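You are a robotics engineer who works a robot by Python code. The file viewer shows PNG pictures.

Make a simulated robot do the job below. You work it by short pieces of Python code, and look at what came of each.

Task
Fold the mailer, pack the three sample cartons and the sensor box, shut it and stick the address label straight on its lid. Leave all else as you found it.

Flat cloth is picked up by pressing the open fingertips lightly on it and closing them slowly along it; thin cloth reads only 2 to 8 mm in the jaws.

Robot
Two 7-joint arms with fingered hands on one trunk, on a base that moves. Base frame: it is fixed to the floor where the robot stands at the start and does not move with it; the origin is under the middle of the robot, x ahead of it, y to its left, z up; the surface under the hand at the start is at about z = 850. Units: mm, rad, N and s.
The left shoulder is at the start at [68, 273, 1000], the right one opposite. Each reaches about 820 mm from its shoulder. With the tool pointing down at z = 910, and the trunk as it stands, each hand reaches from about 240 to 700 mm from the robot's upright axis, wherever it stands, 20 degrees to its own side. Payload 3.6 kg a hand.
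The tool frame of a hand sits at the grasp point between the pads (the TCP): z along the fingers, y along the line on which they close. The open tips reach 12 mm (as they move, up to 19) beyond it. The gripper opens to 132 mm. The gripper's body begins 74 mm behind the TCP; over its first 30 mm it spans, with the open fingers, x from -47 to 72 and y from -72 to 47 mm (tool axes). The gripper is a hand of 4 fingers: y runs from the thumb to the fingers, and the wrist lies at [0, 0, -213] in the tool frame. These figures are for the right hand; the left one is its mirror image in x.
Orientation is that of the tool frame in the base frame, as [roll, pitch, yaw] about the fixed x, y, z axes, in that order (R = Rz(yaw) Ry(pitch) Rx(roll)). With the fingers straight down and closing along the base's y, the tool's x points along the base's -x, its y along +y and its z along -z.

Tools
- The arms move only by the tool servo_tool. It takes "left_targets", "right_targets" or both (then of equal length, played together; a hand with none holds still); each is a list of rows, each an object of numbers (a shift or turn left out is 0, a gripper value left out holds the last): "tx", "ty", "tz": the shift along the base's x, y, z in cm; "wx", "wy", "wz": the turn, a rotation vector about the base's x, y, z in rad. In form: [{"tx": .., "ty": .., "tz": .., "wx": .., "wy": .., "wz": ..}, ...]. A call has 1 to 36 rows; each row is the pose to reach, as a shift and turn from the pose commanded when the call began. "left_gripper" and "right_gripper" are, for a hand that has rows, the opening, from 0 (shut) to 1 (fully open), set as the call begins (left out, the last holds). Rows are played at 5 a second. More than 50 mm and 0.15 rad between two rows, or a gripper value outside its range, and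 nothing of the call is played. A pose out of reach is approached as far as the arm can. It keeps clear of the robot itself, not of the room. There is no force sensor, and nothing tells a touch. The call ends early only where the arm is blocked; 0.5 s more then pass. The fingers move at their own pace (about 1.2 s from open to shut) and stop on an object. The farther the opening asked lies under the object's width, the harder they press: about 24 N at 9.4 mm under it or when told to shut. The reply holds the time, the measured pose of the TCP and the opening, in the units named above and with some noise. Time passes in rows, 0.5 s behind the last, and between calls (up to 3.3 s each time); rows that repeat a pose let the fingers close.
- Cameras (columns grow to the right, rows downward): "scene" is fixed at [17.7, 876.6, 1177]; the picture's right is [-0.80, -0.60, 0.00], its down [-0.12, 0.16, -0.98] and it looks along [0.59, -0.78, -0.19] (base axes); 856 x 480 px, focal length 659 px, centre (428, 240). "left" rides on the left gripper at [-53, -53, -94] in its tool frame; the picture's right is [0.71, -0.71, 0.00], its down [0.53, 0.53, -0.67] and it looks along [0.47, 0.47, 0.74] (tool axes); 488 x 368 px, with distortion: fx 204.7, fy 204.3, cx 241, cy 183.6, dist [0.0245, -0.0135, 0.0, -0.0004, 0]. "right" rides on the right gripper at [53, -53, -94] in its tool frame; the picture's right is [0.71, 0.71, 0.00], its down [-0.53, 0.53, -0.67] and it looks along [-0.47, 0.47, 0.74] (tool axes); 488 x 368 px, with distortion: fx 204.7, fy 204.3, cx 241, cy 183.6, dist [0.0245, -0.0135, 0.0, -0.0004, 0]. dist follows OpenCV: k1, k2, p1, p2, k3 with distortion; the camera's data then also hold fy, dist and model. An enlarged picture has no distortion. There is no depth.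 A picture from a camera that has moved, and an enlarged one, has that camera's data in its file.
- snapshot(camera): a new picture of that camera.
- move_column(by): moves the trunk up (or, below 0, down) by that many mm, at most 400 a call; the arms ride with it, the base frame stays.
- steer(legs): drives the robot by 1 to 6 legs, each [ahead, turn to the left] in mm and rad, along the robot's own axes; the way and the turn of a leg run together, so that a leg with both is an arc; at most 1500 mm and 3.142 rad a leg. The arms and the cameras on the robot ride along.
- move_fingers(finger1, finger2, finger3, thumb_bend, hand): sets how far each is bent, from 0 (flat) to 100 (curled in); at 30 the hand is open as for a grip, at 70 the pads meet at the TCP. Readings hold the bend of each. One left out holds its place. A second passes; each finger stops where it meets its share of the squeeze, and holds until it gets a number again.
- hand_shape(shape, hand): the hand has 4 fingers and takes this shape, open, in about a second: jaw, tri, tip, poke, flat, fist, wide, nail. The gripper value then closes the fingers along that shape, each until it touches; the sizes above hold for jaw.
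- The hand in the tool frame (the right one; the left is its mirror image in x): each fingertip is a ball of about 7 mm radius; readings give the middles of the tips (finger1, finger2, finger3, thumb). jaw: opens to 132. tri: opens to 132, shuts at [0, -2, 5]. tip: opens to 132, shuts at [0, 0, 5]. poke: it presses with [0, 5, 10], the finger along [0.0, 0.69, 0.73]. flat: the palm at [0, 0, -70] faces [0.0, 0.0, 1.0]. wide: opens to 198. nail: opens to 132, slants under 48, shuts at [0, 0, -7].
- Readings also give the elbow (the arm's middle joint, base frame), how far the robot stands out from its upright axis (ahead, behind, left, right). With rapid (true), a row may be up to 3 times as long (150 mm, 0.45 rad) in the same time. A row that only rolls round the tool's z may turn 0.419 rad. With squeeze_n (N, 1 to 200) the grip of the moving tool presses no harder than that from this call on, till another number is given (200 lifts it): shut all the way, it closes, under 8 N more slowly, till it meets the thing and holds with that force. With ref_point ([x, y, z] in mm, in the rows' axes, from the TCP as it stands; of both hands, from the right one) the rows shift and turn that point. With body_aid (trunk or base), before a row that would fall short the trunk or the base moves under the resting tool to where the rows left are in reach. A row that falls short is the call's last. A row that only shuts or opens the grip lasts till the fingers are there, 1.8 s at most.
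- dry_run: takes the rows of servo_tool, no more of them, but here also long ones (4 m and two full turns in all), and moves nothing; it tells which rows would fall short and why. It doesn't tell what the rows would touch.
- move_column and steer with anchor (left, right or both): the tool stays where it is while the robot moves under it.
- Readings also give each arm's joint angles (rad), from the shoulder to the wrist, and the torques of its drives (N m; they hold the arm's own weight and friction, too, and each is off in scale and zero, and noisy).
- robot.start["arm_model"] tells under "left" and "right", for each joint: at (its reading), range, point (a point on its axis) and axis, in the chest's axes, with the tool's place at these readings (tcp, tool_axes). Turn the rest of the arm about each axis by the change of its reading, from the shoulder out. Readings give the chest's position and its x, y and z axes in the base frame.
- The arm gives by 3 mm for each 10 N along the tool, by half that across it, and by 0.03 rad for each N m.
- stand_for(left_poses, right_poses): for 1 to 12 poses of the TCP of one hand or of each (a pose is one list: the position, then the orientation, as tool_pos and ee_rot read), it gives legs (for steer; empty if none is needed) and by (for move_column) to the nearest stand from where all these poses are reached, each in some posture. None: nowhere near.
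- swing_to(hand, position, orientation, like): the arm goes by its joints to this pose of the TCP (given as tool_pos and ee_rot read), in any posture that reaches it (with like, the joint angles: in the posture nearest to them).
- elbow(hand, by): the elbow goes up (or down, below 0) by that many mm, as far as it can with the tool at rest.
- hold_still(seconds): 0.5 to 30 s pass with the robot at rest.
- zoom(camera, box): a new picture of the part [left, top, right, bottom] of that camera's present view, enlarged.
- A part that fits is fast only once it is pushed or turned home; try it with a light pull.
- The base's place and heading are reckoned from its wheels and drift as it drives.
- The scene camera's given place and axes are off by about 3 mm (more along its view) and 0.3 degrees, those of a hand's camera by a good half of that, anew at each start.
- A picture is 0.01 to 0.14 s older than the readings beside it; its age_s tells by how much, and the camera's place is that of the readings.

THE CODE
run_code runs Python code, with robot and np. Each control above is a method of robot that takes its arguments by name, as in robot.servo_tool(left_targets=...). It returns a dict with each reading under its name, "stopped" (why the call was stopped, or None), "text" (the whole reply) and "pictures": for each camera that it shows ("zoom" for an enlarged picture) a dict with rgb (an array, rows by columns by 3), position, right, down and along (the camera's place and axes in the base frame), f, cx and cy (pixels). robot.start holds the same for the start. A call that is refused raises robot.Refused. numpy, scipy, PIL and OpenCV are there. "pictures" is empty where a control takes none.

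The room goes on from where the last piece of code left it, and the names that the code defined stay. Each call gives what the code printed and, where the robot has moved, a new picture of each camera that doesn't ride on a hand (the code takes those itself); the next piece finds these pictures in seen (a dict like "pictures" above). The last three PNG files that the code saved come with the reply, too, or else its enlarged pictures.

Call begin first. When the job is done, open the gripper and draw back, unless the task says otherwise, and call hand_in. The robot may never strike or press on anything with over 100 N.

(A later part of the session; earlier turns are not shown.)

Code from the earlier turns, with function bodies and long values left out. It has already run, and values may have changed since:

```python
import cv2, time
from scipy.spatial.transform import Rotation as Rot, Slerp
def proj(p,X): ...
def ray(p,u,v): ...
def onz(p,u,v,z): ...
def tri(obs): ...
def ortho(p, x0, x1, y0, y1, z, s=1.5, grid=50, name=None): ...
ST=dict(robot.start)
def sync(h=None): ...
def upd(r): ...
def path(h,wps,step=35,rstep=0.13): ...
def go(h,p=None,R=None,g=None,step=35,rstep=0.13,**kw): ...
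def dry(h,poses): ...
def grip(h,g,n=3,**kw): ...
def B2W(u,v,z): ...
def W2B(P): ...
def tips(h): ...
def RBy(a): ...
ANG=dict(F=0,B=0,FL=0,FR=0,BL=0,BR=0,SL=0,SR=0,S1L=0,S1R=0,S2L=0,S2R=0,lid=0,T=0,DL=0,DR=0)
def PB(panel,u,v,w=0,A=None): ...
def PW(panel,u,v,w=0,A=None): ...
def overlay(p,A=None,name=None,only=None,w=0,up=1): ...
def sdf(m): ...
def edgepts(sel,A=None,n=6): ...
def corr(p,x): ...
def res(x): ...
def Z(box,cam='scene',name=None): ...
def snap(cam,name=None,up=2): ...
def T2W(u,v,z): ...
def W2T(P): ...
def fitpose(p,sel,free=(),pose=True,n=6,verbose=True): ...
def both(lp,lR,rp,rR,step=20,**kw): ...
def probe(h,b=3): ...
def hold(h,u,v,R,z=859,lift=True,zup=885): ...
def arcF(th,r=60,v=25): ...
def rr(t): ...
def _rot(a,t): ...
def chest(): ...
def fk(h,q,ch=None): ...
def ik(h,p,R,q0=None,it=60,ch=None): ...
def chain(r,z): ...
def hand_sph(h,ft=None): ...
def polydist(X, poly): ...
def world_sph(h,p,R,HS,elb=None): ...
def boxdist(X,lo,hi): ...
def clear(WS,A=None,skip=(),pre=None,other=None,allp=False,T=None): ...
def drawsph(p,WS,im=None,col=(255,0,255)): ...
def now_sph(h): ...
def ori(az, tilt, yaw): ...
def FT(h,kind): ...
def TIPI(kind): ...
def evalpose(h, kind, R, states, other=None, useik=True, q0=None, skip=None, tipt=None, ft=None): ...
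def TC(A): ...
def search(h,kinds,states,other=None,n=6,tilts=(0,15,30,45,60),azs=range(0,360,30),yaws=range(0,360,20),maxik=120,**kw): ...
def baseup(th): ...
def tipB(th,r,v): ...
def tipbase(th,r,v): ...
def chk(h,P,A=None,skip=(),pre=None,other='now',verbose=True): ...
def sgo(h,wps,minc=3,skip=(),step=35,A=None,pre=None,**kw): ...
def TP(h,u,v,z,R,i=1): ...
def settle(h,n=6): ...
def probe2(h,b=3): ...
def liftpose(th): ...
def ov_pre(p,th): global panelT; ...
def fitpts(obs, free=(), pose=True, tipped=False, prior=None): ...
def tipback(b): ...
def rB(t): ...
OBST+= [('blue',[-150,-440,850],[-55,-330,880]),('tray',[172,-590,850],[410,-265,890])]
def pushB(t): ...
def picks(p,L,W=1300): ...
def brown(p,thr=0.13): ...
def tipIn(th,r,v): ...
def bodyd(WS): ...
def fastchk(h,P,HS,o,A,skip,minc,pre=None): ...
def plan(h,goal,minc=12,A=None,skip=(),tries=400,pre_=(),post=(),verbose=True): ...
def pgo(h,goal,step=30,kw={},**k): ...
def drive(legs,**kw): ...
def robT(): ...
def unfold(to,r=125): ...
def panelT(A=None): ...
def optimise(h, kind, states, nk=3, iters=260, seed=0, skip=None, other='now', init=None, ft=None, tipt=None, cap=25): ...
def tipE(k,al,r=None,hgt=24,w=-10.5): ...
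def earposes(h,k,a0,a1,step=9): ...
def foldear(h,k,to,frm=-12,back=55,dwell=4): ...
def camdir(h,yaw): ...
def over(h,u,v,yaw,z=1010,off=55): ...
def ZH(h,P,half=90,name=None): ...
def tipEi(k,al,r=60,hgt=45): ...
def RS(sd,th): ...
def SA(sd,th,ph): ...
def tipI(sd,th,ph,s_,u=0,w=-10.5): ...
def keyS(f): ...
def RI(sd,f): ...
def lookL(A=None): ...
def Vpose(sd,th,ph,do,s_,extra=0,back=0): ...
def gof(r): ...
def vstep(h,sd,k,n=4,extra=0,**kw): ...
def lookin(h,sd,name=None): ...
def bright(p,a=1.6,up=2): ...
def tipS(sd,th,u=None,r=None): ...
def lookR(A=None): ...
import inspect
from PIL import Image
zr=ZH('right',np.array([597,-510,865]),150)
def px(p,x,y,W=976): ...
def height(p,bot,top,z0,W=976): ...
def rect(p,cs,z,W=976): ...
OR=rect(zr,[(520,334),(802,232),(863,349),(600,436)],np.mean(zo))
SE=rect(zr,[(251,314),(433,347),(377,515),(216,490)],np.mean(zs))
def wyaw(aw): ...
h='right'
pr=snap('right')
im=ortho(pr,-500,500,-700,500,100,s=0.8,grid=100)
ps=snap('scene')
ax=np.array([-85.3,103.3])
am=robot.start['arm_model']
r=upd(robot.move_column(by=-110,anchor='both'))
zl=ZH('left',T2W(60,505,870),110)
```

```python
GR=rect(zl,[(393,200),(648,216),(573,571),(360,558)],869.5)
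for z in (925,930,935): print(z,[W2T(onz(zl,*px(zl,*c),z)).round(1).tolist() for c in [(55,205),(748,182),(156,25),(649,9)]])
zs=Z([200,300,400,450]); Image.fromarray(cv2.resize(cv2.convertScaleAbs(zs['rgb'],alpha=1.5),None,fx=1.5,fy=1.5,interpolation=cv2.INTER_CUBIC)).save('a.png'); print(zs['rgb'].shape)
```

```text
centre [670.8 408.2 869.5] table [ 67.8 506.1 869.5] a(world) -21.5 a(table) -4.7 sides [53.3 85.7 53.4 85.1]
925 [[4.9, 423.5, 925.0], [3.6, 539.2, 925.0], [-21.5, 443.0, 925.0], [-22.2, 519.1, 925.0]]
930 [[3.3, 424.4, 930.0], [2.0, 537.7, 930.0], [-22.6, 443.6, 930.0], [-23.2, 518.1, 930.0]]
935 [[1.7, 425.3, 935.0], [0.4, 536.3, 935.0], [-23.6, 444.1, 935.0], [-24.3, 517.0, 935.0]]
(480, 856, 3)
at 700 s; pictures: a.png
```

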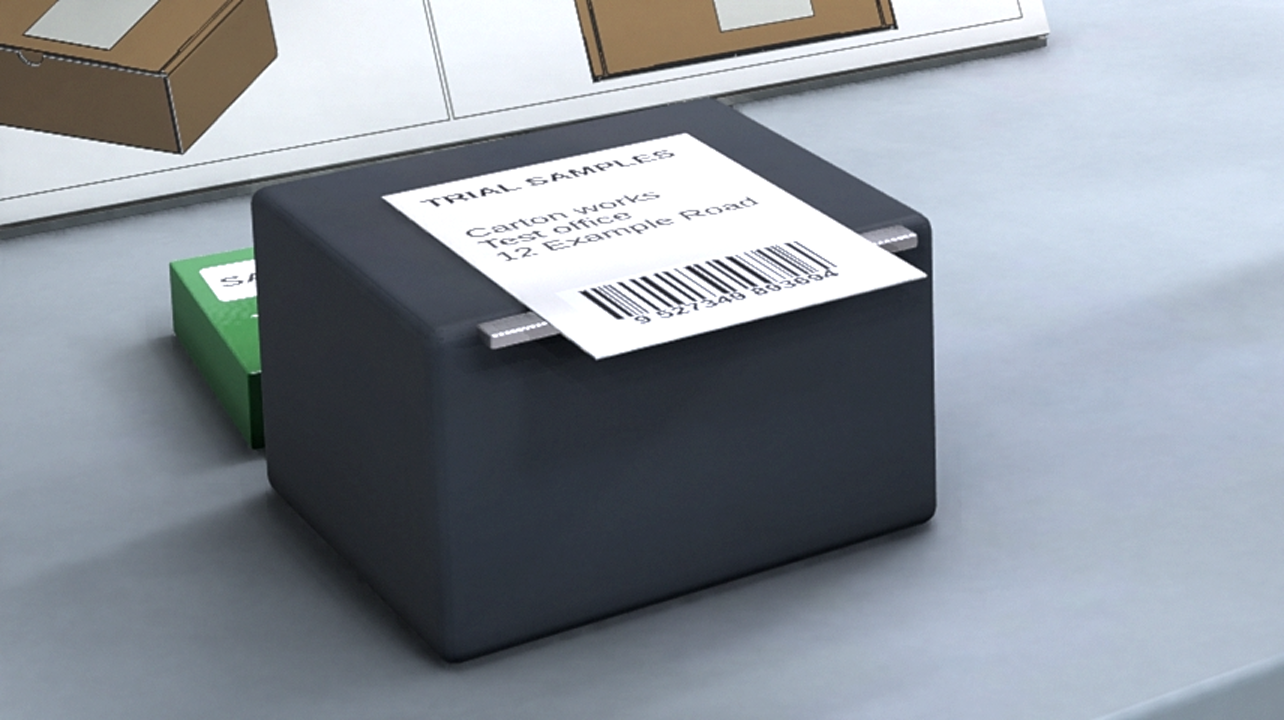

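```python
for a,b in (((684,133),(156,25)),((383,196),(649,9))):
    X,e=tri([(zs,*px(zs,*a,1284)),(zl,*px(zl,*b))]); print(W2T(X).round(1),np.round(e,1))
print(height(zs,(455,661),(440,335),850,1284))
for z in (918,920,922,925): print(z,[W2T(onz(zs,*px(zs,*c,1284),z)).round(1).tolist()[:2] for c in [(684,133),(383,196),(597,359),(927,275)]])
print([W2T(onz(zs,*px(zs,*c,1284),850)).round(1).tolist()[:2] for c in [(455,661),(935,518),(270,485)]])
```

```text
[-22.7 441.7 927.1] [1.8 1.8]
[-23.6 516.9 927.8] [1.8 1.8]
922.4878915105712
918 [[0.9, 428.3], [0.6, 506.1], [-118.2, 506.8], [-117.2, 428.1]]
920 [[-4.5, 430.9], [-4.8, 508.1], [-122.6, 508.8], [-121.7, 430.7]]
922 [[-9.8, 433.5], [-10.2, 510.0], [-127.1, 510.8], [-126.1, 433.3]]
925 [[-17.9, 437.3], [-18.2, 513.0], [-133.7, 513.7], [-132.8, 437.1]]
[[-97.8, 532.1], [-98.4, 416.0], [8.3, 534.1]]
at 700 s; pictures: none, as the robot has not moved
```

```python
OBST[2]=('printer',[-140,412,850],[8,542,928]); print([o[0] for o in OBST])
h='left'; a=np.radians(GR['a']); c=GR['c']+4*np.array([np.cos(a),np.sin(a),0])
yaw=wyaw(GR['a'])+135; print(yaw)
grip(h,gof(55),1)
sgo(h,[(np.r_[c[:2],990],ori(0,0,yaw))],minc=10)
print(dry(h,path(h,[(np.r_[c[:2],865.5],None)],30)))
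print(chk(h,path(h,[(np.r_[c[:2],865.5],None)],15),skip=(('f','table'),)))
zl=ZH('left',GR['c'],80)
Image.fromarray(bright(zl,1.1)).save('b.png')
```

```text
['sign', 'sign2', 'printer', 'wall', 'tray']
131.03745995117959
  chk left (54.7, 'f1d', 'printer', 12) of 13 q [1.39, 1.38, -1.38, 1.28, 1.77, -1.5, -2.25]
every row is in reach
left fingertips at the last pose, as now bent (base frame): [[655.0, 457.0, 859.0], [626.0, 385.0, 858.0], [699.0, 356.0, 858.0], [727.0, 429.0, 858.0]]
  chk left (8.8, 'f1m', 'printer', 5) of 9 q [1.19, 1.29, -1.42, 1.25, 1.72, -1.26, -2.25]
(8.8, 'f1m', 'printer', 5)
at 705 s; pictures: scene, b.png
```

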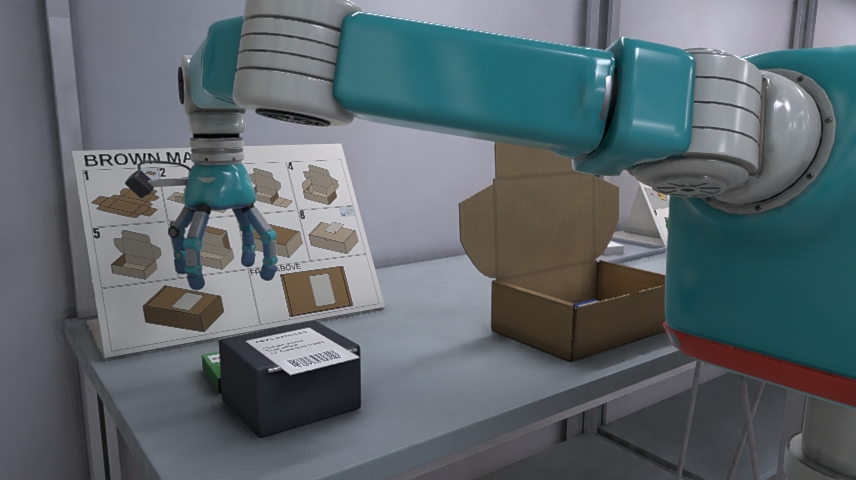

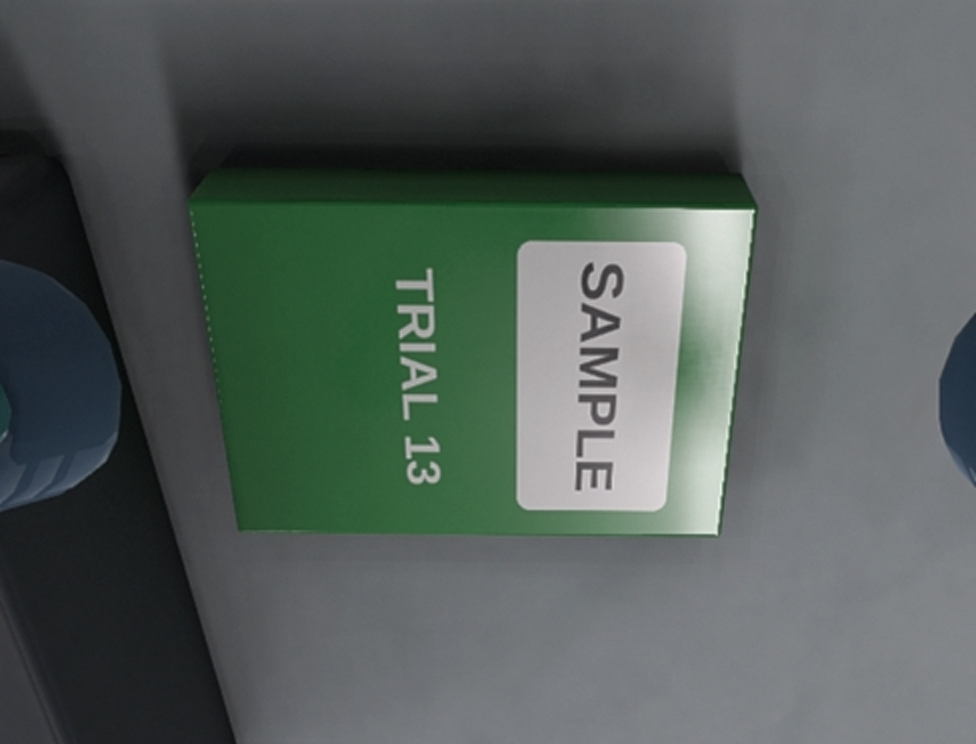

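```python
G2=rect(zl,[(190,201),(756,208),(719,536),(240,531)],869.5)
print(W2T(onz(zl,*px(zl,70,175),850)),W2T(onz(zl,*px(zl,235,740),850)))
cc=(G2['c']+GR['c'])/2; aa=(G2['a']+GR['a'])/2
a=np.radians(aa); c=cc+4*np.array([np.cos(a),np.sin(a),0]); yaw=wyaw(aa)+135
h='left'
go(h,np.r_[c[:2],900],ori(0,0,yaw),step=22)
go(h,np.r_[c[:2],865.5],None,step=9)
print(tips(h),ST['left_grip_width'])
grip(h,0.3,6,squeeze_n=12)
print(ST['left_grip_width'],ST['left_fingertips'])
go(h,np.r_[c[:2],885],None,step=8)
go(h,np.r_[c[:2],985],None,step=25)
print(ST['left_grip_width'])
Image.fromarray(bright(snap('left'),1.0)).save('b.png')
```

```text
centre [668.3 407.  869.5] table [ 65.8 504.2 869.5] a(world) -22.0 a(table) -5.2 sides [84.8 53.  85.1 53. ]
[  2.4 535.4 850. ] [  3. 424. 850.]
[[652.8 455.6 860.3]
 [624.8 382.7 860. ]
 [696.5 354.7 859.7]
 [725.4 427.2 860.3]] 94.7
75.6 [[-45.2, -0.1, 4.8], [0.1, 42.0, 5.8], [40.5, 0.1, 5.4], [-0.4, -46.2, 6.6]]
75.6
at 712 s; pictures: scene, b.png
```

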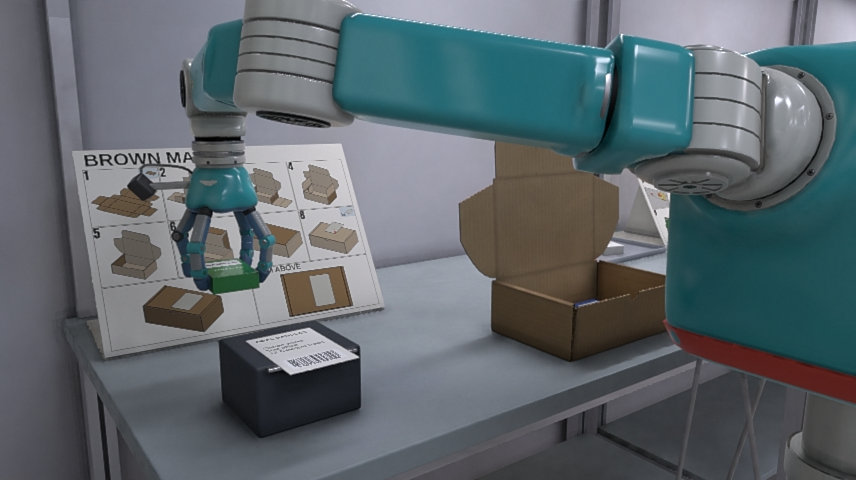

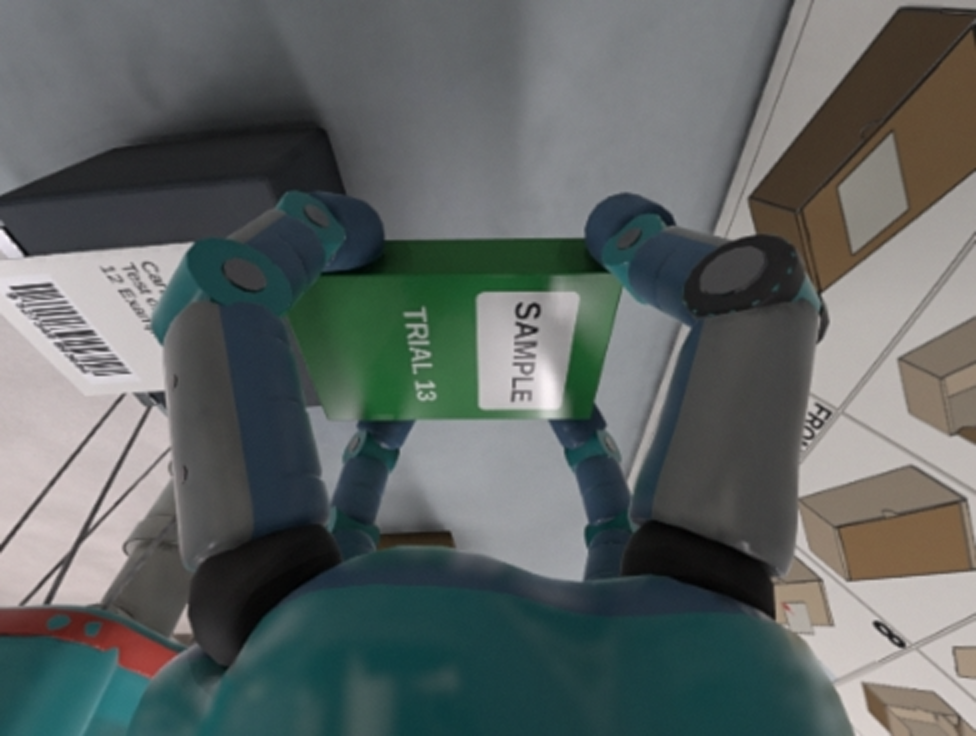

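```python
h='left'
sgo(h,[(T2W(20,330,985),None),(B2W(0,200,980),ori(0,0,135)),(B2W(5,44,975),None)],minc=8,step=30)
pl=snap('left')
Image.fromarray(overlay(pl,ANG,up=2,only=('F','B','S2R','S2L','base','SL','lid'))).save('b.png')
```

```text
chk left (26.0, 'f2p', 'DL', 10) of 19 q [1.64, 0.64, -1.36, 1.92, 1.68, -1.47, -0.77]
at 716 s; pictures: scene, b.png
```

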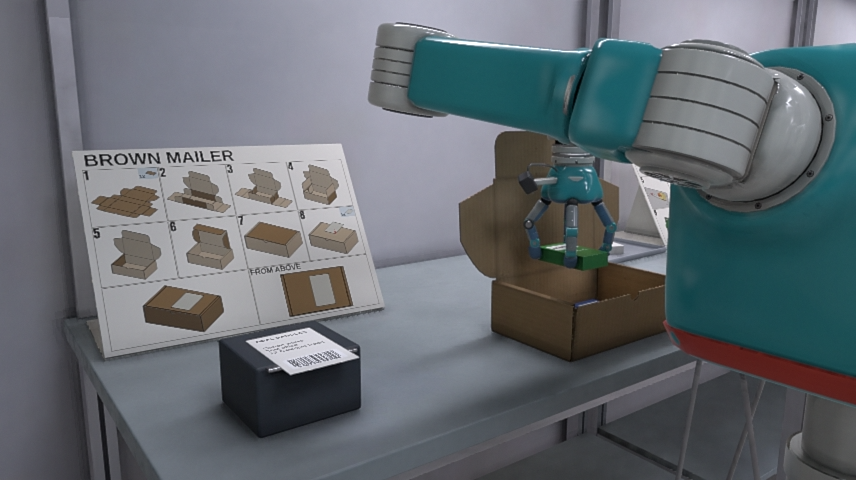

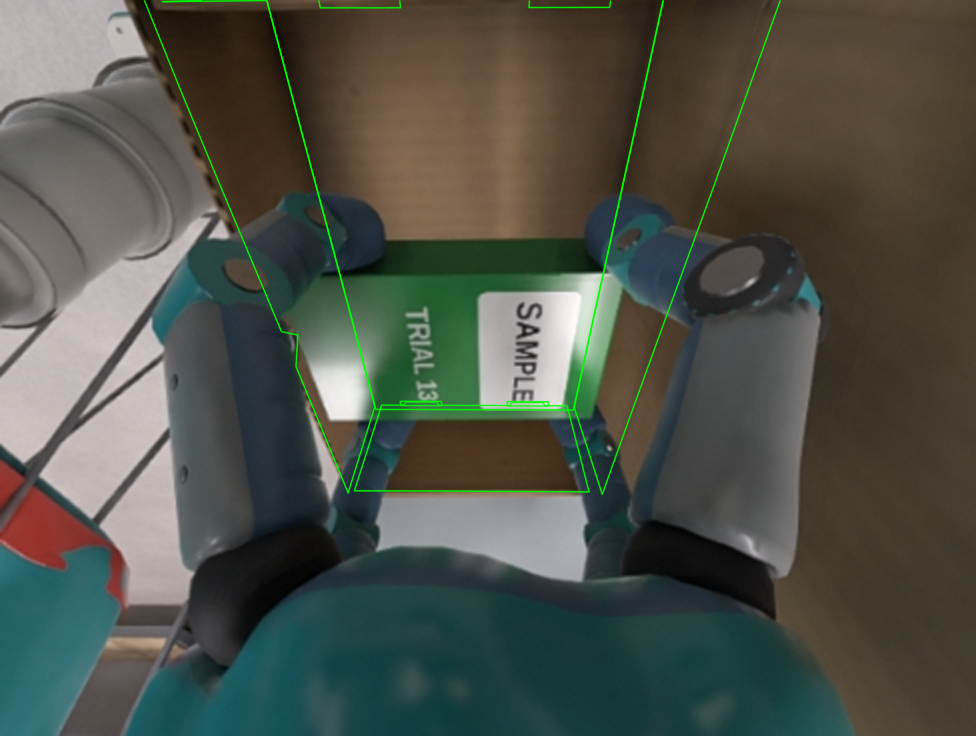

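```python
h='left'
sgo(h,[(B2W(10,43,885),None)],minc=2,step=22)
go(h,B2W(10,43,868.3),None,step=6)
print(W2B(ST['left_tool_pos']))
grip(h,gof(54),5)
print(ST['left_grip_width'])
go(h,B2W(10,43,900),None,step=12)
go(h,B2W(0,43,990),None,step=30)
grip(h,1.0,3)
zb=ZH('left',B2W(0,0,870),130)
Image.fromarray(overlay(zb,ANG,up=2,only=('F','B','S2R','S2L','base'))).save('b.png')
```

```text
chk left (17.9, 'f3d', 'base', 4) of 5 q [1.53, 0.57, -1.5, 1.87, 1.51, -1.34, -0.77]
[ 11.3  42.  868. ]
95.1
at 725 s; pictures: scene, b.png
```

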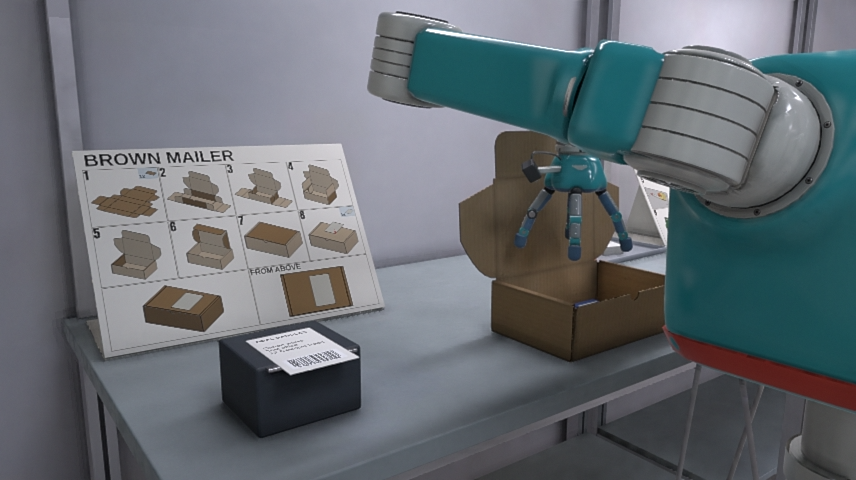

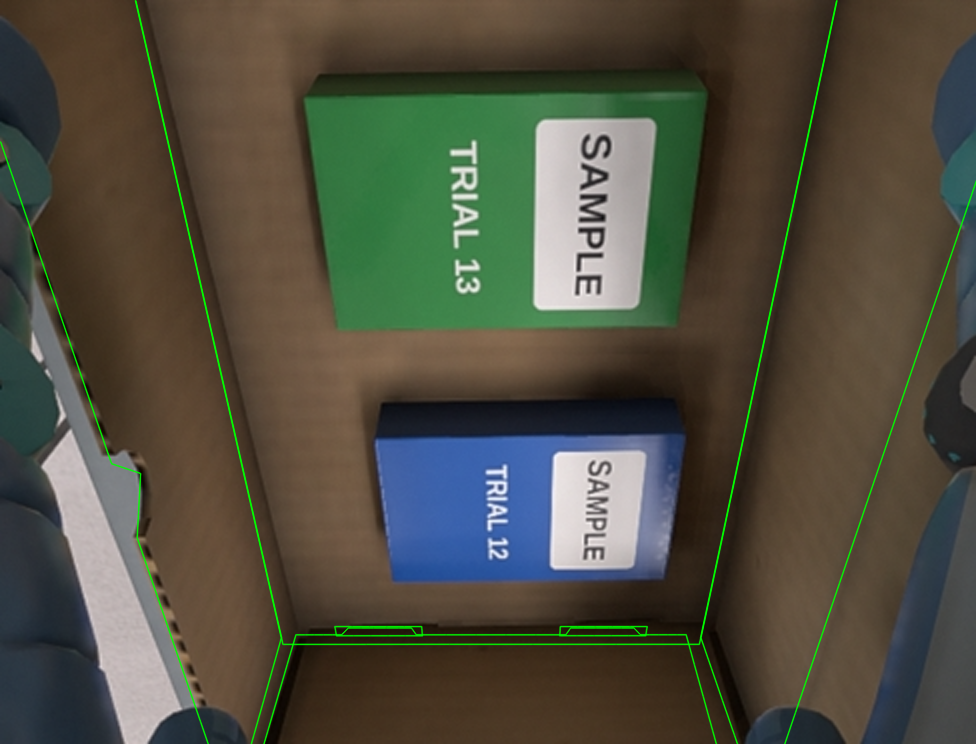

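```python
g_=rect(zb,[(305,97),(706,91),(676,326),(338,329)],872.5); b_=rect(zb,[(376,438),(685,433),(664,579),(393,581)],872.5)
print(W2B(g_['c']),wyaw(g_['a']),W2B(b_['c']),wyaw(b_['a']))
t0,R0=chest(); axw=np.r_[ST['robot x, y, heading'][:2],0]
for turn in (25,30,35,40,45):
  for dz in (0,-40):
    Rt=Rot.from_euler('z',turn,degrees=True).as_matrix(); ch=(axw+Rt@(t0-axw)+[0,0,dz],Rt@R0); out=[]
    for nm,p,yaw in (('se',np.r_[SE['c'][:2],868],wyaw(SE['a'])-45),('seH',np.r_[SE['c'][:2],960],wyaw(SE['a'])-45),('or',np.r_[OR['c'][:2],868],wyaw(OR['a'])+45),('boxR',B2W(8,-41,888),-45),('boxL',B2W(8,43,888),-45),('boxH',B2W(8,-41,975),-45)):
        q,e,P=ik('right',p,ori(0,0,yaw),[1.2,.8,-1.25,1.0,1.5,-1.3,-.3],ch=ch,it=150); out.append('%s e%.3f q4 %.2f'%(nm,e,q[3]))
    print(turn,dz,out)
```

```text
centre [410.8   6.2 872.5] table [-64.5  45.9 872.5] a(world) -16.9 a(table) -0.0 sides [85.1 53.4 85.1 53.1]
centre [392.1 -77.4 872.5] table [-58.2 -39.5 872.5] a(world) -16.8 a(table) 0.1 sides [85.1 53.9 85.3 53.1]
[  4.6  40.1 872.5] 0.6827931169092096 [ 11.9 -45.2 872.5] 0.7937379709876922
25 0 ['se e0.001 q4 0.48', 'seH e0.000 q4 0.57', 'or e0.000 q4 1.17', 'boxR e0.000 q4 2.28', 'boxL e0.000 q4 2.04', 'boxH e0.000 q4 2.30']
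25 -40 ['se e0.000 q4 0.56', 'seH e0.001 q4 0.54', 'or e0.000 q4 1.20', 'boxR e0.000 q4 2.30', 'boxL e0.000 q4 2.06', 'boxH e0.000 q4 2.28']
30 0 ['se e0.000 q4 0.69', 'seH e0.000 q4 0.75', 'or e0.002 q4 1.28', 'boxR e0.001 q4 2.37', 'boxL e0.000 q4 2.13', 'boxH e0.001 q4 2.39']
30 -40 ['se e0.000 q4 0.74', 'seH e0.000 q4 0.72', 'or e0.000 q4 1.30', 'boxR e0.001 q4 2.39', 'boxL e0.000 q4 2.15', 'boxH e0.000 q4 2.37']
35 0 ['se e0.001 q4 0.81', 'seH e0.000 q4 0.85', 'or e0.000 q4 1.35', 'boxR e0.000 q4 2.45', 'boxL e0.000 q4 2.22', 'boxH e0.000 q4 2.48']
35 -40 ['se e0.001 q4 0.85', 'seH e0.000 q4 0.81', 'or e0.000 q4 1.37', 'boxR e0.000 q4 2.48', 'boxL e0.000 q4 2.24', 'boxH e0.002 q4 2.45']
40 0 ['se e0.001 q4 0.87', 'seH e0.001 q4 0.89', 'or e0.002 q4 1.41', 'boxR e0.033 q4 2.49', 'boxL e0.000 q4 2.31', 'boxH e0.242 q4 2.49']
40 -40 ['se e0.000 q4 0.89', 'seH e0.000 q4 0.86', 'or e0.000 q4 1.43', 'boxR e0.061 q4 2.49', 'boxL e0.000 q4 2.33', 'boxH e0.141 q4 2.49']
45 0 ['se e0.001 q4 0.91', 'seH e0.000 q4 0.95', 'or e0.001 q4 1.42', 'boxR e0.094 q4 2.49', 'boxL e0.001 q4 2.40', 'boxH e0.455 q4 2.49']
45 -40 ['se e0.000 q4 0.93', 'seH e0.000 q4 0.93', 'or e0.002 q4 1.46', 'boxR e0.142 q4 2.49', 'boxL e0.000 q4 2.42', 'boxH e0.364 q4 2.49']
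at 725 s; pictures: none, as the robot has not moved
```

```python
GRB=g_['c'].copy(); BLB=b_['c'].copy()
sgo('left',[(B2W(-30,150,1010),None),(T2W(-110,300,1030),None)],minc=8)
sgo('right',[(T2W(-50,-400,1020),ori(0,0,0))],minc=8)
r=drive([[0,0.489]],anchor='right')
print(robT(),ST['chest position'],W2T(ST['left_tool_pos']),W2T(ST['right_tool_pos']),ST['left_elbow'],ST['right_elbow'])
h='right'
yaw=wyaw(OR['a'])+45; print(yaw)
sgo(h,[(np.r_[OR['c'][:2],975],ori(0,0,yaw))],minc=10)
zo=ZH('right',OR['c'],100)
Image.fromarray(bright(zo,1.0)).save('b.png')
```

```text
chk left (35.4, 'f2d', 'lid', 0) of 9 q [1.55, 1.56, -1.25, 2.34, 1.89, -1.51, -1.25]
  chk right (149.5, 'f0d', 'table', 0) of 6 q [1.24, 1.61, -1.04, 2.03, 1.8, -1.58, -0.83]
None [41.7, 45.1, 0.125]
(np.float64(-429.0448202962678), np.float64(-23.793519366887168), np.float64(0.41908797896104455)) [50.2, 47.7, 1146.5] [-263.7  404.5 1026.7] [ -51.5 -400.5 1020.4] [123.6, 621.1, 1252.3] [22.7, -473.9, 1321.5]
-17.0280401286132
  chk right (71.8, 'f0d', 'tray', 8) of 9 q [1.15, 1.43, -1.07, 1.25, 1.66, -1.57, -0.76]
at 735 s; pictures: scene, b.png
```

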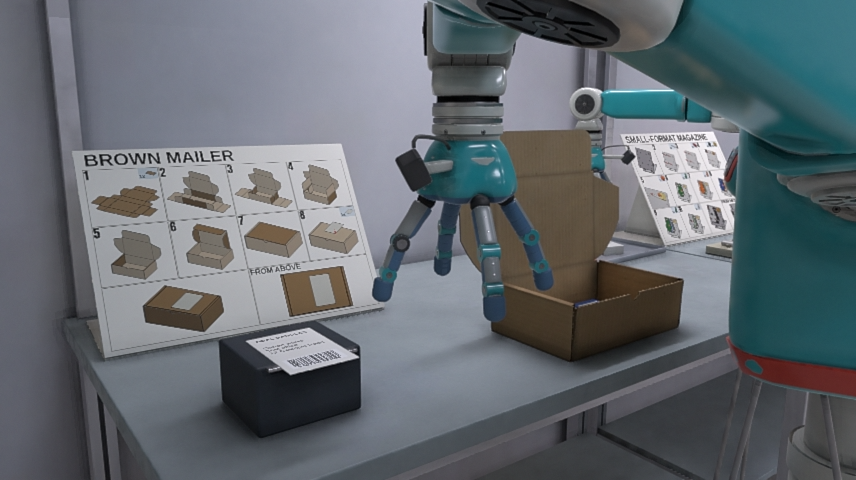

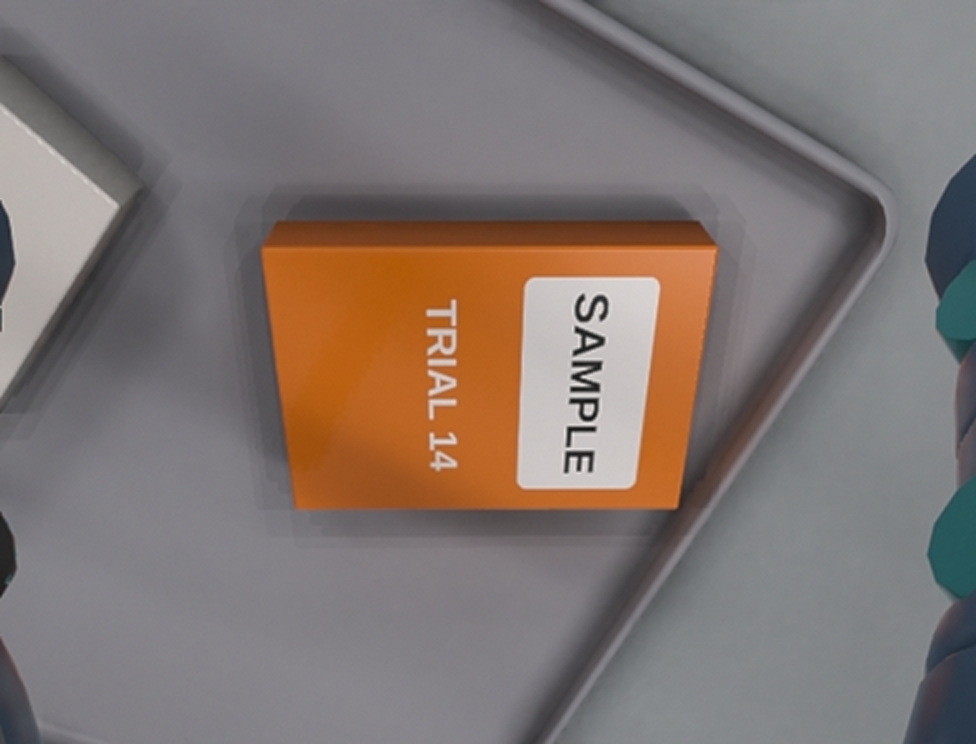

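```python
O2=rect(zo,[(262,248),(717,247),(678,509),(297,508)],872.5)
print(height(zo,(277,222),(262,248),853),height(zo,(700,222),(717,247),853))
a=np.radians(O2['a']); ex=np.array([np.cos(a),np.sin(a),0]); ey=np.array([-np.sin(a),np.cos(a),0])
def it(X): return np.round([(X-O2['c'])@ex,(X-O2['c'])@ey],1)
print('corners',[it(X) for X in O2['X']])
for z in (860,865,870):
    print(z,'rim top inner',[it(onz(zo,*px(zo,*c),z)) for c in [(882,240),(760,425),(700,510),(545,738)]],'front',[it(onz(zo,*px(zo,*c),z)) for c in [(548,0),(865,192)]])
print('rim foot',[it(onz(zo,*px(zo,*c),853)) for c in [(862,240),(745,410),(525,738)]])
print('sensor corner',it(onz(zo,*px(zo,120,205),872.5)))
# rim height from the earlier picture
X,e=tri([(zo,*px(zo,890,215)),(zr,*px(zr,918,150))]); print(W2T(X),e)
```

```text
centre [ 597.7 -445.5  872.5] table [ 245.3 -332.2  872.5] a(world) -79.2 a(table) -62.4 sides [85.1 53.6 85.3 53.2]
872.1143195602144 871.2228552752579
corners [array([ 42.7, -26.7]), array([-42.4, -26.7]), array([-42.8,  26.9]), array([42.5, 26.5])]
860 rim top inner [array([-77.8, -24.7]), array([-61.2,  12.9]), array([-51.1,  33.7]), array([-17.8, 105.6])] front [array([ -9.7, -62.4]), array([-72.1, -33.1])]
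865 rim top inner [array([-75.8, -25.9]), array([-59.6,  10.8]), array([-49.7,  31.1]), array([-17.3, 101.3])] front [array([ -9.4, -62.7]), array([-70.3, -34.1])]
870 rim top inner [array([-73.8, -27.1]), array([-58.1,   8.7]), array([-48.4,  28.5]), array([-16.8,  96.9])] front [array([ -9., -63.]), array([-68.5, -35.1])]
rim foot [array([-76.4, -23. ]), array([-59.2,  12.3]), array([-12.6, 111.7])]
sensor corner [ 67.5 -34. ]
[ 183.3 -276.1  857.6] [0.5927385915891307, 0.5927385915892716]
at 735 s; pictures: none, as the robot has not moved
```

```python
h='right'; c=O2['c']+5*ex; yaw=wyaw(O2['a'])+45
go(h,np.r_[c[:2],905],ori(0,0,yaw),g=gof(53.5),step=22)
grip(h,gof(53.5),2)
print([it(t) for t in tips(h)],tips(h)[:,2])
go(h,np.r_[c[:2],869],None,step=8)
print([it(t) for t in tips(h)],tips(h)[:,2])
grip(h,0.3,6,squeeze_n=12)
print(ST['right_grip_width'],[it(t) for t in tips(h)])
go(h,np.r_[c[:2],890],None,step=7)
go(h,np.r_[c[:2],965],None,step=25)
print(ST['right_grip_width'])
Image.fromarray(bright(snap('right'),1.0)).save('b.png')
```

```text
[array([-30.3, -36.6]), array([-31. ,  38.5]), array([44.1, 37.2]), array([ 44.2, -37.4])] [898.7 900.1 899.6 900.1]
[array([-31.1, -37. ]), array([-31.8,  38. ]), array([43.3, 36.7]), array([ 43.4, -37.8])] [861.  862.2 861.5 862.2]
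73.9 [array([-25.3, -31.2]), array([-23.6,  29.4]), array([35.8, 29.1]), array([ 37., -32.])]
73.7
at 744 s; pictures: scene, b.png
```

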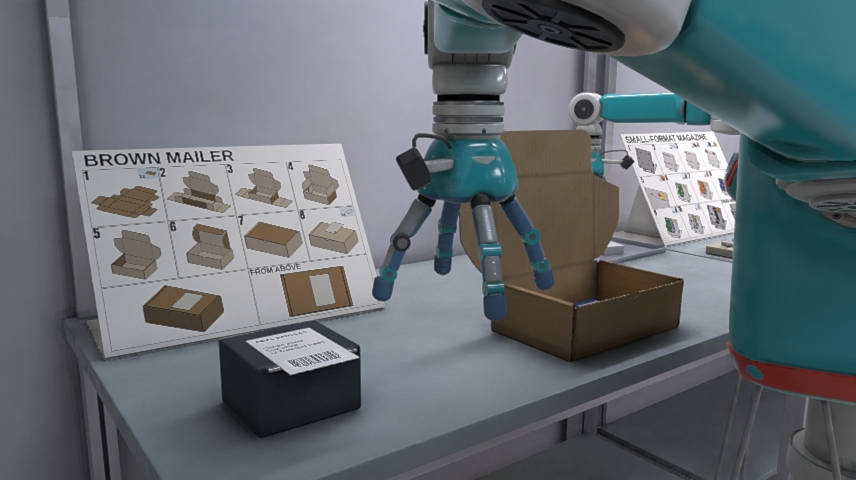

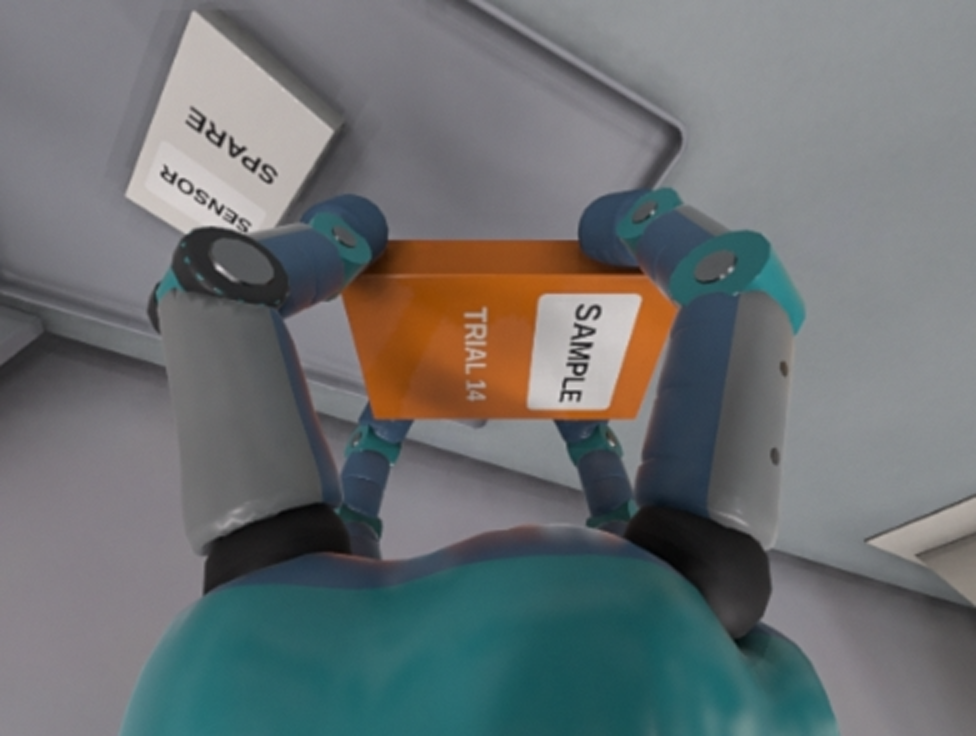

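```python
h='right'
W=[(T2W(40,-330,985),ori(0,0,10)),(B2W(-5,-220,980),ori(0,0,45)),(B2W(3,40,975),None)]
print(dry(h,path(h,W,35)))
sgo(h,W,minc=8,step=30)
print(ST['right_elbow'],W2B(ST['right_elbow']))
pr=snap('right')
im=overlay(pr,ANG,up=2,only=('F','B','S2R','S2L','base','SL','lid'))
for r_ in (g_,b_):
    cv2.polylines(im,[np.round((proj(pr,r_['X'])+.5)*2-.5).astype(np.int32)],True,(255,255,0),1,cv2.LINE_AA)
Image.fromarray(im).save('b.png')
```

```text
right hand would fall short: row 11, 15, 16, 17, 18, 19 (row 11: joint 1, 4 at its end (1 is at the shoulder); short by 7.0 mm and 0.017 rad; another posture of the arm reaches the last pose; with body_aid the robot looks for a place from which the rows are in reach)
right fingertips at the last pose, as now bent (base frame): [[371.0, -14.0, 969.0], [390.0, 45.0, 969.0], [448.0, 26.0, 969.0], [431.0, -33.0, 969.0]]
  ik fails at 11 [0.38, 1.28, -0.0, 2.49, 1.71, -1.99, -0.69]
Traceback (most recent call last):
  File "code144", line 4, in <module>
    sgo(h,W,minc=8,step=30)
    ~~~^^^^^^^^^^^^^^^^^^^^
  File "code43", line 17, in sgo
    if w[0]<minc: raise RuntimeError('clearance '+str(w))
                  ^^^^^^^^^^^^^^^^^^^^^^^^^^^^^^^^^^^^^^^
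RuntimeError: clearance (-99, 'ik', 11)
at 744 s; pictures: scene
```

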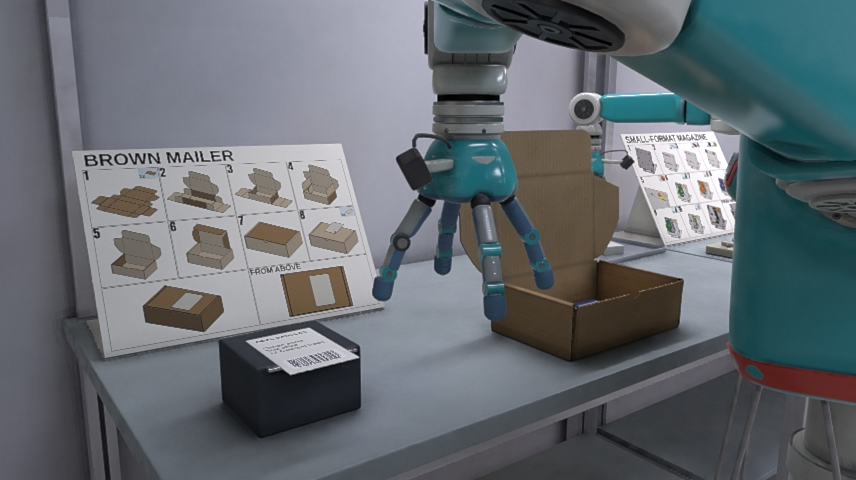

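```python
h='right'
sgo(h,[(T2W(70,-330,985),ori(0,0,10))],minc=8,step=30)
r=drive([[-130,0]])
print(robT(),W2T(ST['right_tool_pos']),W2T(ST['left_tool_pos']))
W=[(B2W(-5,-220,980),ori(0,0,45)),(B2W(3,40,975),None)]
print(dry(h,path(h,W,35)))
sgo(h,W,minc=8,step=30)
print(ST['right_elbow'],W2B(ST['right_elbow']))
pr=snap('right')
im=overlay(pr,ANG,up=2,only=('F','B','S2R','S2L','base','SL','lid'))
for r_ in (g_,b_):
    cv2.polylines(im,[np.round((proj(pr,r_['X'])+.5)*2-.5).astype(np.int32)],True,(255,255,0),1,cv2.LINE_AA)
Image.fromarray(im).save('b.png')
```

```text
chk right (65.6, 'f3d', 'tray', 0) of 6 q [1.01, 1.93, -1.07, 2.08, 1.83, -1.35, -0.89]
None [-89.4, 28.6, 0.131]
(np.float64(-549.7334843273273), np.float64(-77.58670085300145), np.float64(0.42508797896104455)) [ -50.5 -382.6  981.5] [-384.1  352.  1026.4]
every row is in reach
right fingertips at the last pose, as now bent (base frame): [[371.0, -14.0, 970.0], [390.0, 44.0, 970.0], [448.0, 26.0, 970.0], [430.0, -33.0, 970.0]]
  chk right (34.7, 'f0d', 'S1R', 10) of 15 q [1.49, 0.58, -1.15, 1.47, 1.54, -1.67, -0.75]
[305.2, -263.1, 1159.1] [ -14.8 -248.5 1159.1]
at 751 s; pictures: scene, b.png
```

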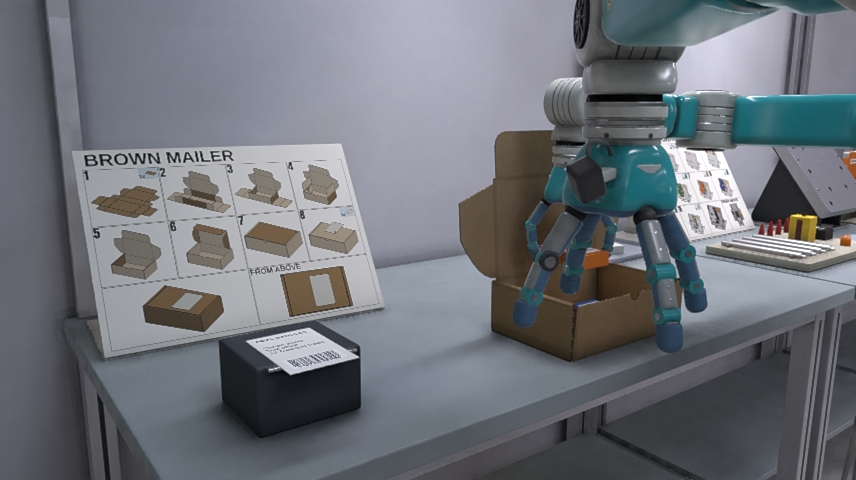

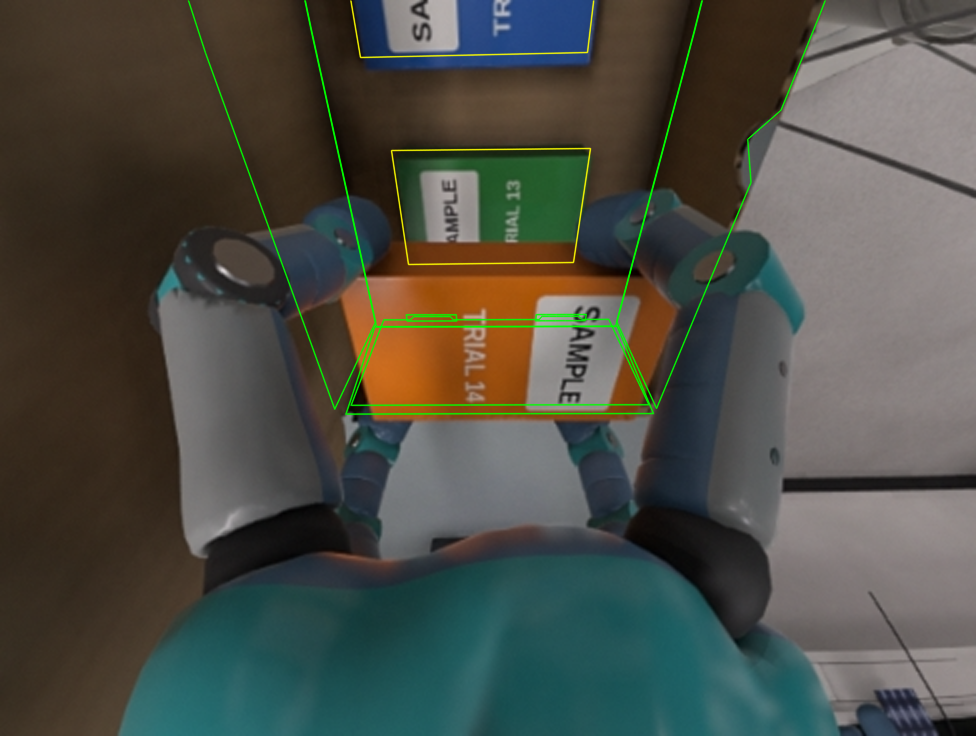

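```python
h='right'
sgo(h,[(B2W(10.5,43,903),ori(0,0,45.7))],minc=2,step=22)
go(h,B2W(10.5,43,886.8),None,step=6)
print(W2B(ST['right_tool_pos']))
grip(h,gof(54),5)
print(ST['right_grip_width'])
go(h,B2W(10.5,43,920),None,step=12)
go(h,B2W(0,20,990),None,step=30)
zb=ZH('right',B2W(0,0,880),130)
Image.fromarray(overlay(zb,ANG,up=2,only=('F','B','S2R','S2L','base'))).save('b.png')
```

```text
chk right (21.0, 'f2m', 'S2L', 3) of 4 q [1.39, 0.54, -1.22, 1.42, 1.44, -1.56, -0.8]
[ 12.8  40.3 887.5]
93.6
at 758 s; pictures: scene, b.png
```

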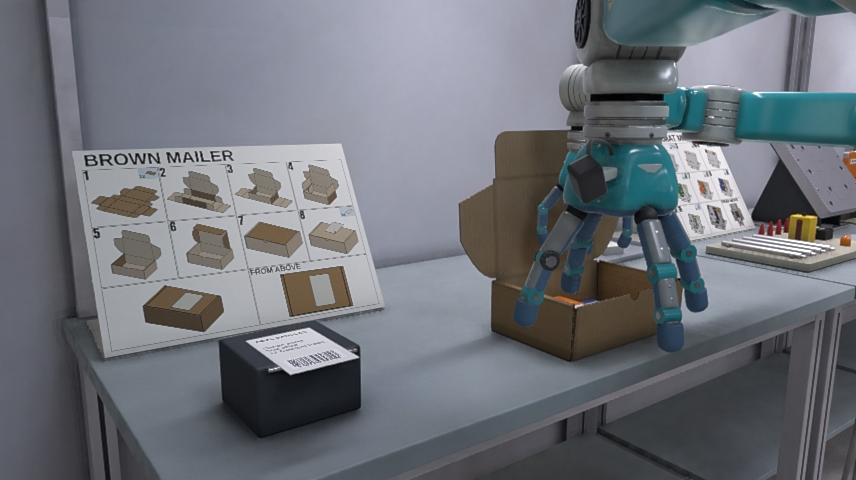

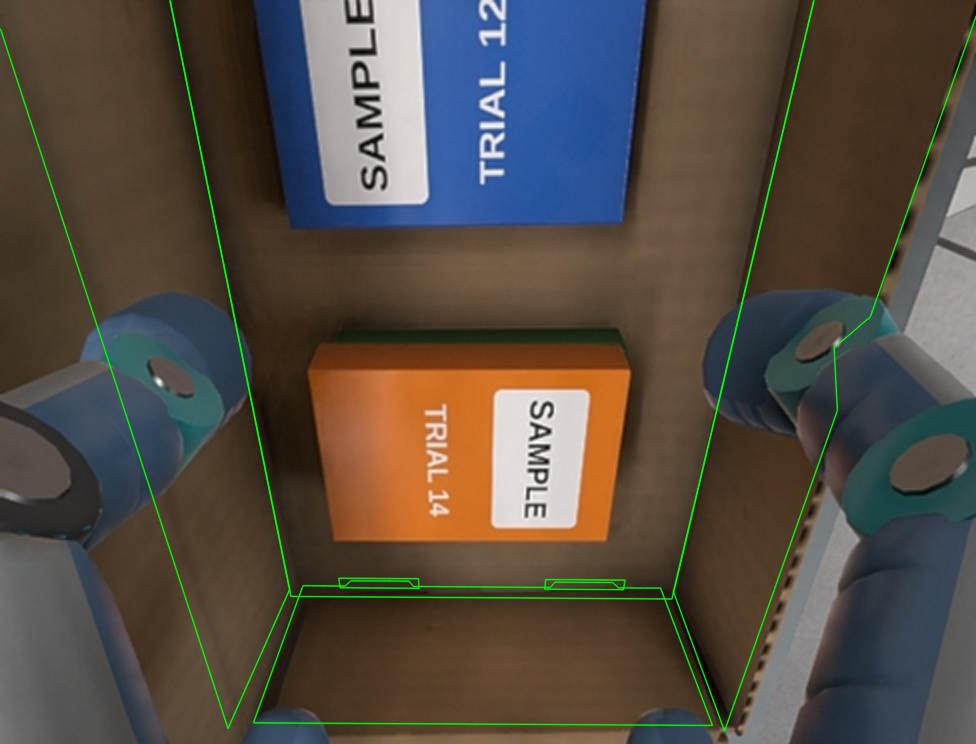

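```python
h='right'
sgo(h,[(B2W(-5,-220,990),ori(0,0,30)),(T2W(-40,-390,990),ori(0,0,-15))],minc=8,step=35)
r=drive([[140,0]])
print(robT(),W2T(ST['right_tool_pos']),W2T(ST['left_tool_pos']))
yaw=wyaw(SE['a'])-45
W=[(np.r_[SE['c'][:2],965],ori(0,0,yaw))]
print(dry(h,path(h,W+[(np.r_[SE['c'][:2],868],None)],35)))
sgo(h,W,minc=8)
grip(h,gof(62),2)
zo=ZH('right',SE['c'],100)
Image.fromarray(bright(zo,1.0)).save('b.png')
```

```text
chk right (33.0, 'f2m', 'DR', 5) of 14 q [0.96, 1.92, -1.0, 2.03, 1.85, -1.38, -0.48]
None [56.4, 48.6, 0.132]
(np.float64(-415.99047165930625), np.float64(-16.18273874564595), np.float64(0.42608797896104456)) [  91.  -329.1  992.2] [-256.   409.8 1025.9]
every row is in reach
right fingertips at the last pose, as now bent (base frame): [[585.0, -512.0, 862.0], [650.0, -553.0, 862.0], [608.0, -617.0, 862.0], [544.0, -576.0, 862.0]]
  chk right (61.8, 'f3d', 'tray', 6) of 7 q [1.11, 1.41, -1.04, 0.81, 1.64, -1.59, -0.43]
at 767 s; pictures: scene, b.png
```

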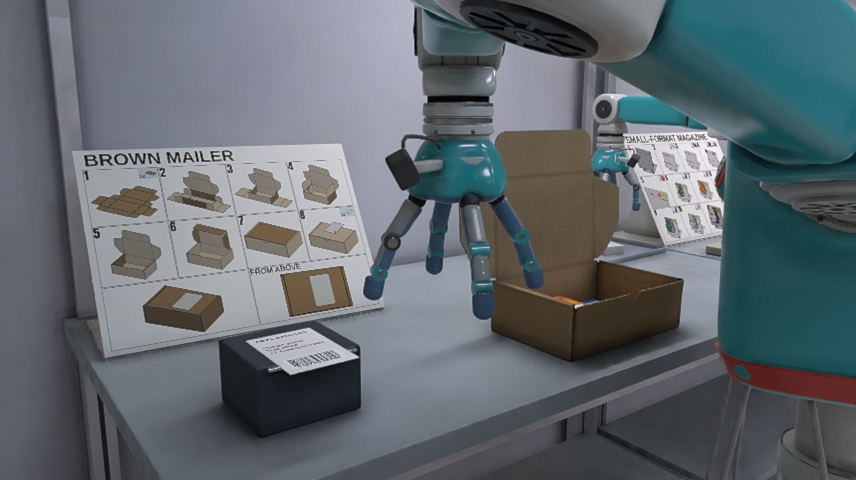

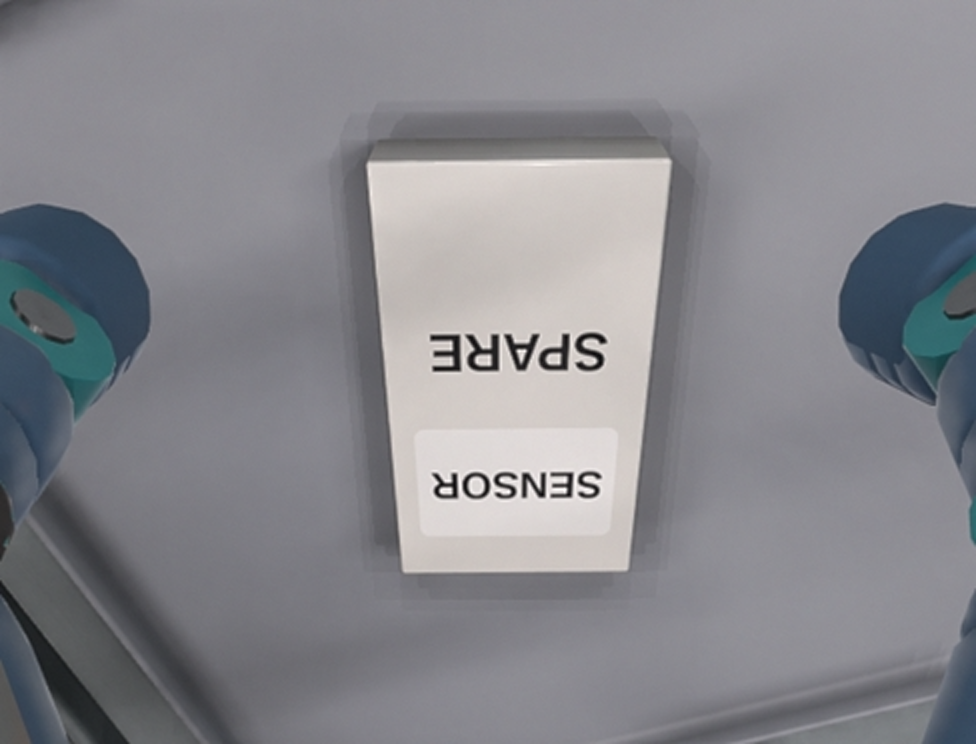

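```python
S2=rect(zo,[(367,161),(671,158),(629,571),(402,573)],872.5)
h='right'; c=S2['c']; yaw=wyaw(S2['a'])-45
go(h,np.r_[c[:2],905],ori(0,0,yaw),g=gof(57),step=22)
go(h,np.r_[c[:2],870],None,step=8)
print(ST['right_tool_pos'],tips(h)[:,2])
grip(h,0.3,6,squeeze_n=12)
zgrip=ST['right_tool_pos'][2]; off=np.array(ST['right_tool_pos'])-c; print(ST['right_grip_width'],zgrip,off)
go(h,np.r_[c[:2],890],None,step=7)
go(h,np.r_[c[:2],965],None,step=25)
print(ST['right_grip_width'])
Image.fromarray(bright(snap('right'),1.0)).save('a.png')
assert ST['right_grip_width']>65
sgo(h,[(T2W(80,-330,985),ori(0,0,-45))],minc=8,step=30)
r=drive([[-140,0]])
print(robT(),W2T(ST['right_tool_pos']),W2T(ST['left_tool_pos']))
W=[(B2W(-5,-220,980),ori(0,0,-45)),(B2W(3,-42,975),None)]
sgo(h,W,minc=8,step=30)
pr=snap('right')
im=overlay(pr,ANG,up=2,only=('F','B','S2R','S2L','base','SL','lid'))
for r_ in (g_,b_):
    cv2.polylines(im,[np.round((proj(pr,r_['X'])+.5)*2-.5).astype(np.int32)],True,(255,255,0),1,cv2.LINE_AA)
Image.fromarray(im).save('b.png')
```

```text
centre [ 602.7 -562.3  872.5] table [ 283.9 -442.5  872.5] a(world) -32.4 a(table) -15.5 sides [53.4 85.4 54.  85.5]
[606.0, -564.1, 868.4] [863.7 863.2 863.  863.4]
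76.2 867.9 [ 3.7 -1.7 -4.6]
76.1
  chk right (64.9, 'f2d', 'tray', 0) of 8 q [0.84, 1.95, -0.91, 2.08, 1.85, -1.33, 0.06]
None [-90.6, 28.7, 0.133]
(np.float64(-550.9109513241544), np.float64(-77.838834689253), np.float64(0.42708797896104456)) [ -49.7 -386.1  983.7] [-388.8  352.8 1025.1]
  chk right (34.1, 'f2d', 'S1R', 10) of 12 q [1.33, 0.82, -1.02, 1.77, 1.53, -1.74, 0.85]
at 781 s; pictures: scene, a.png, b.png
```

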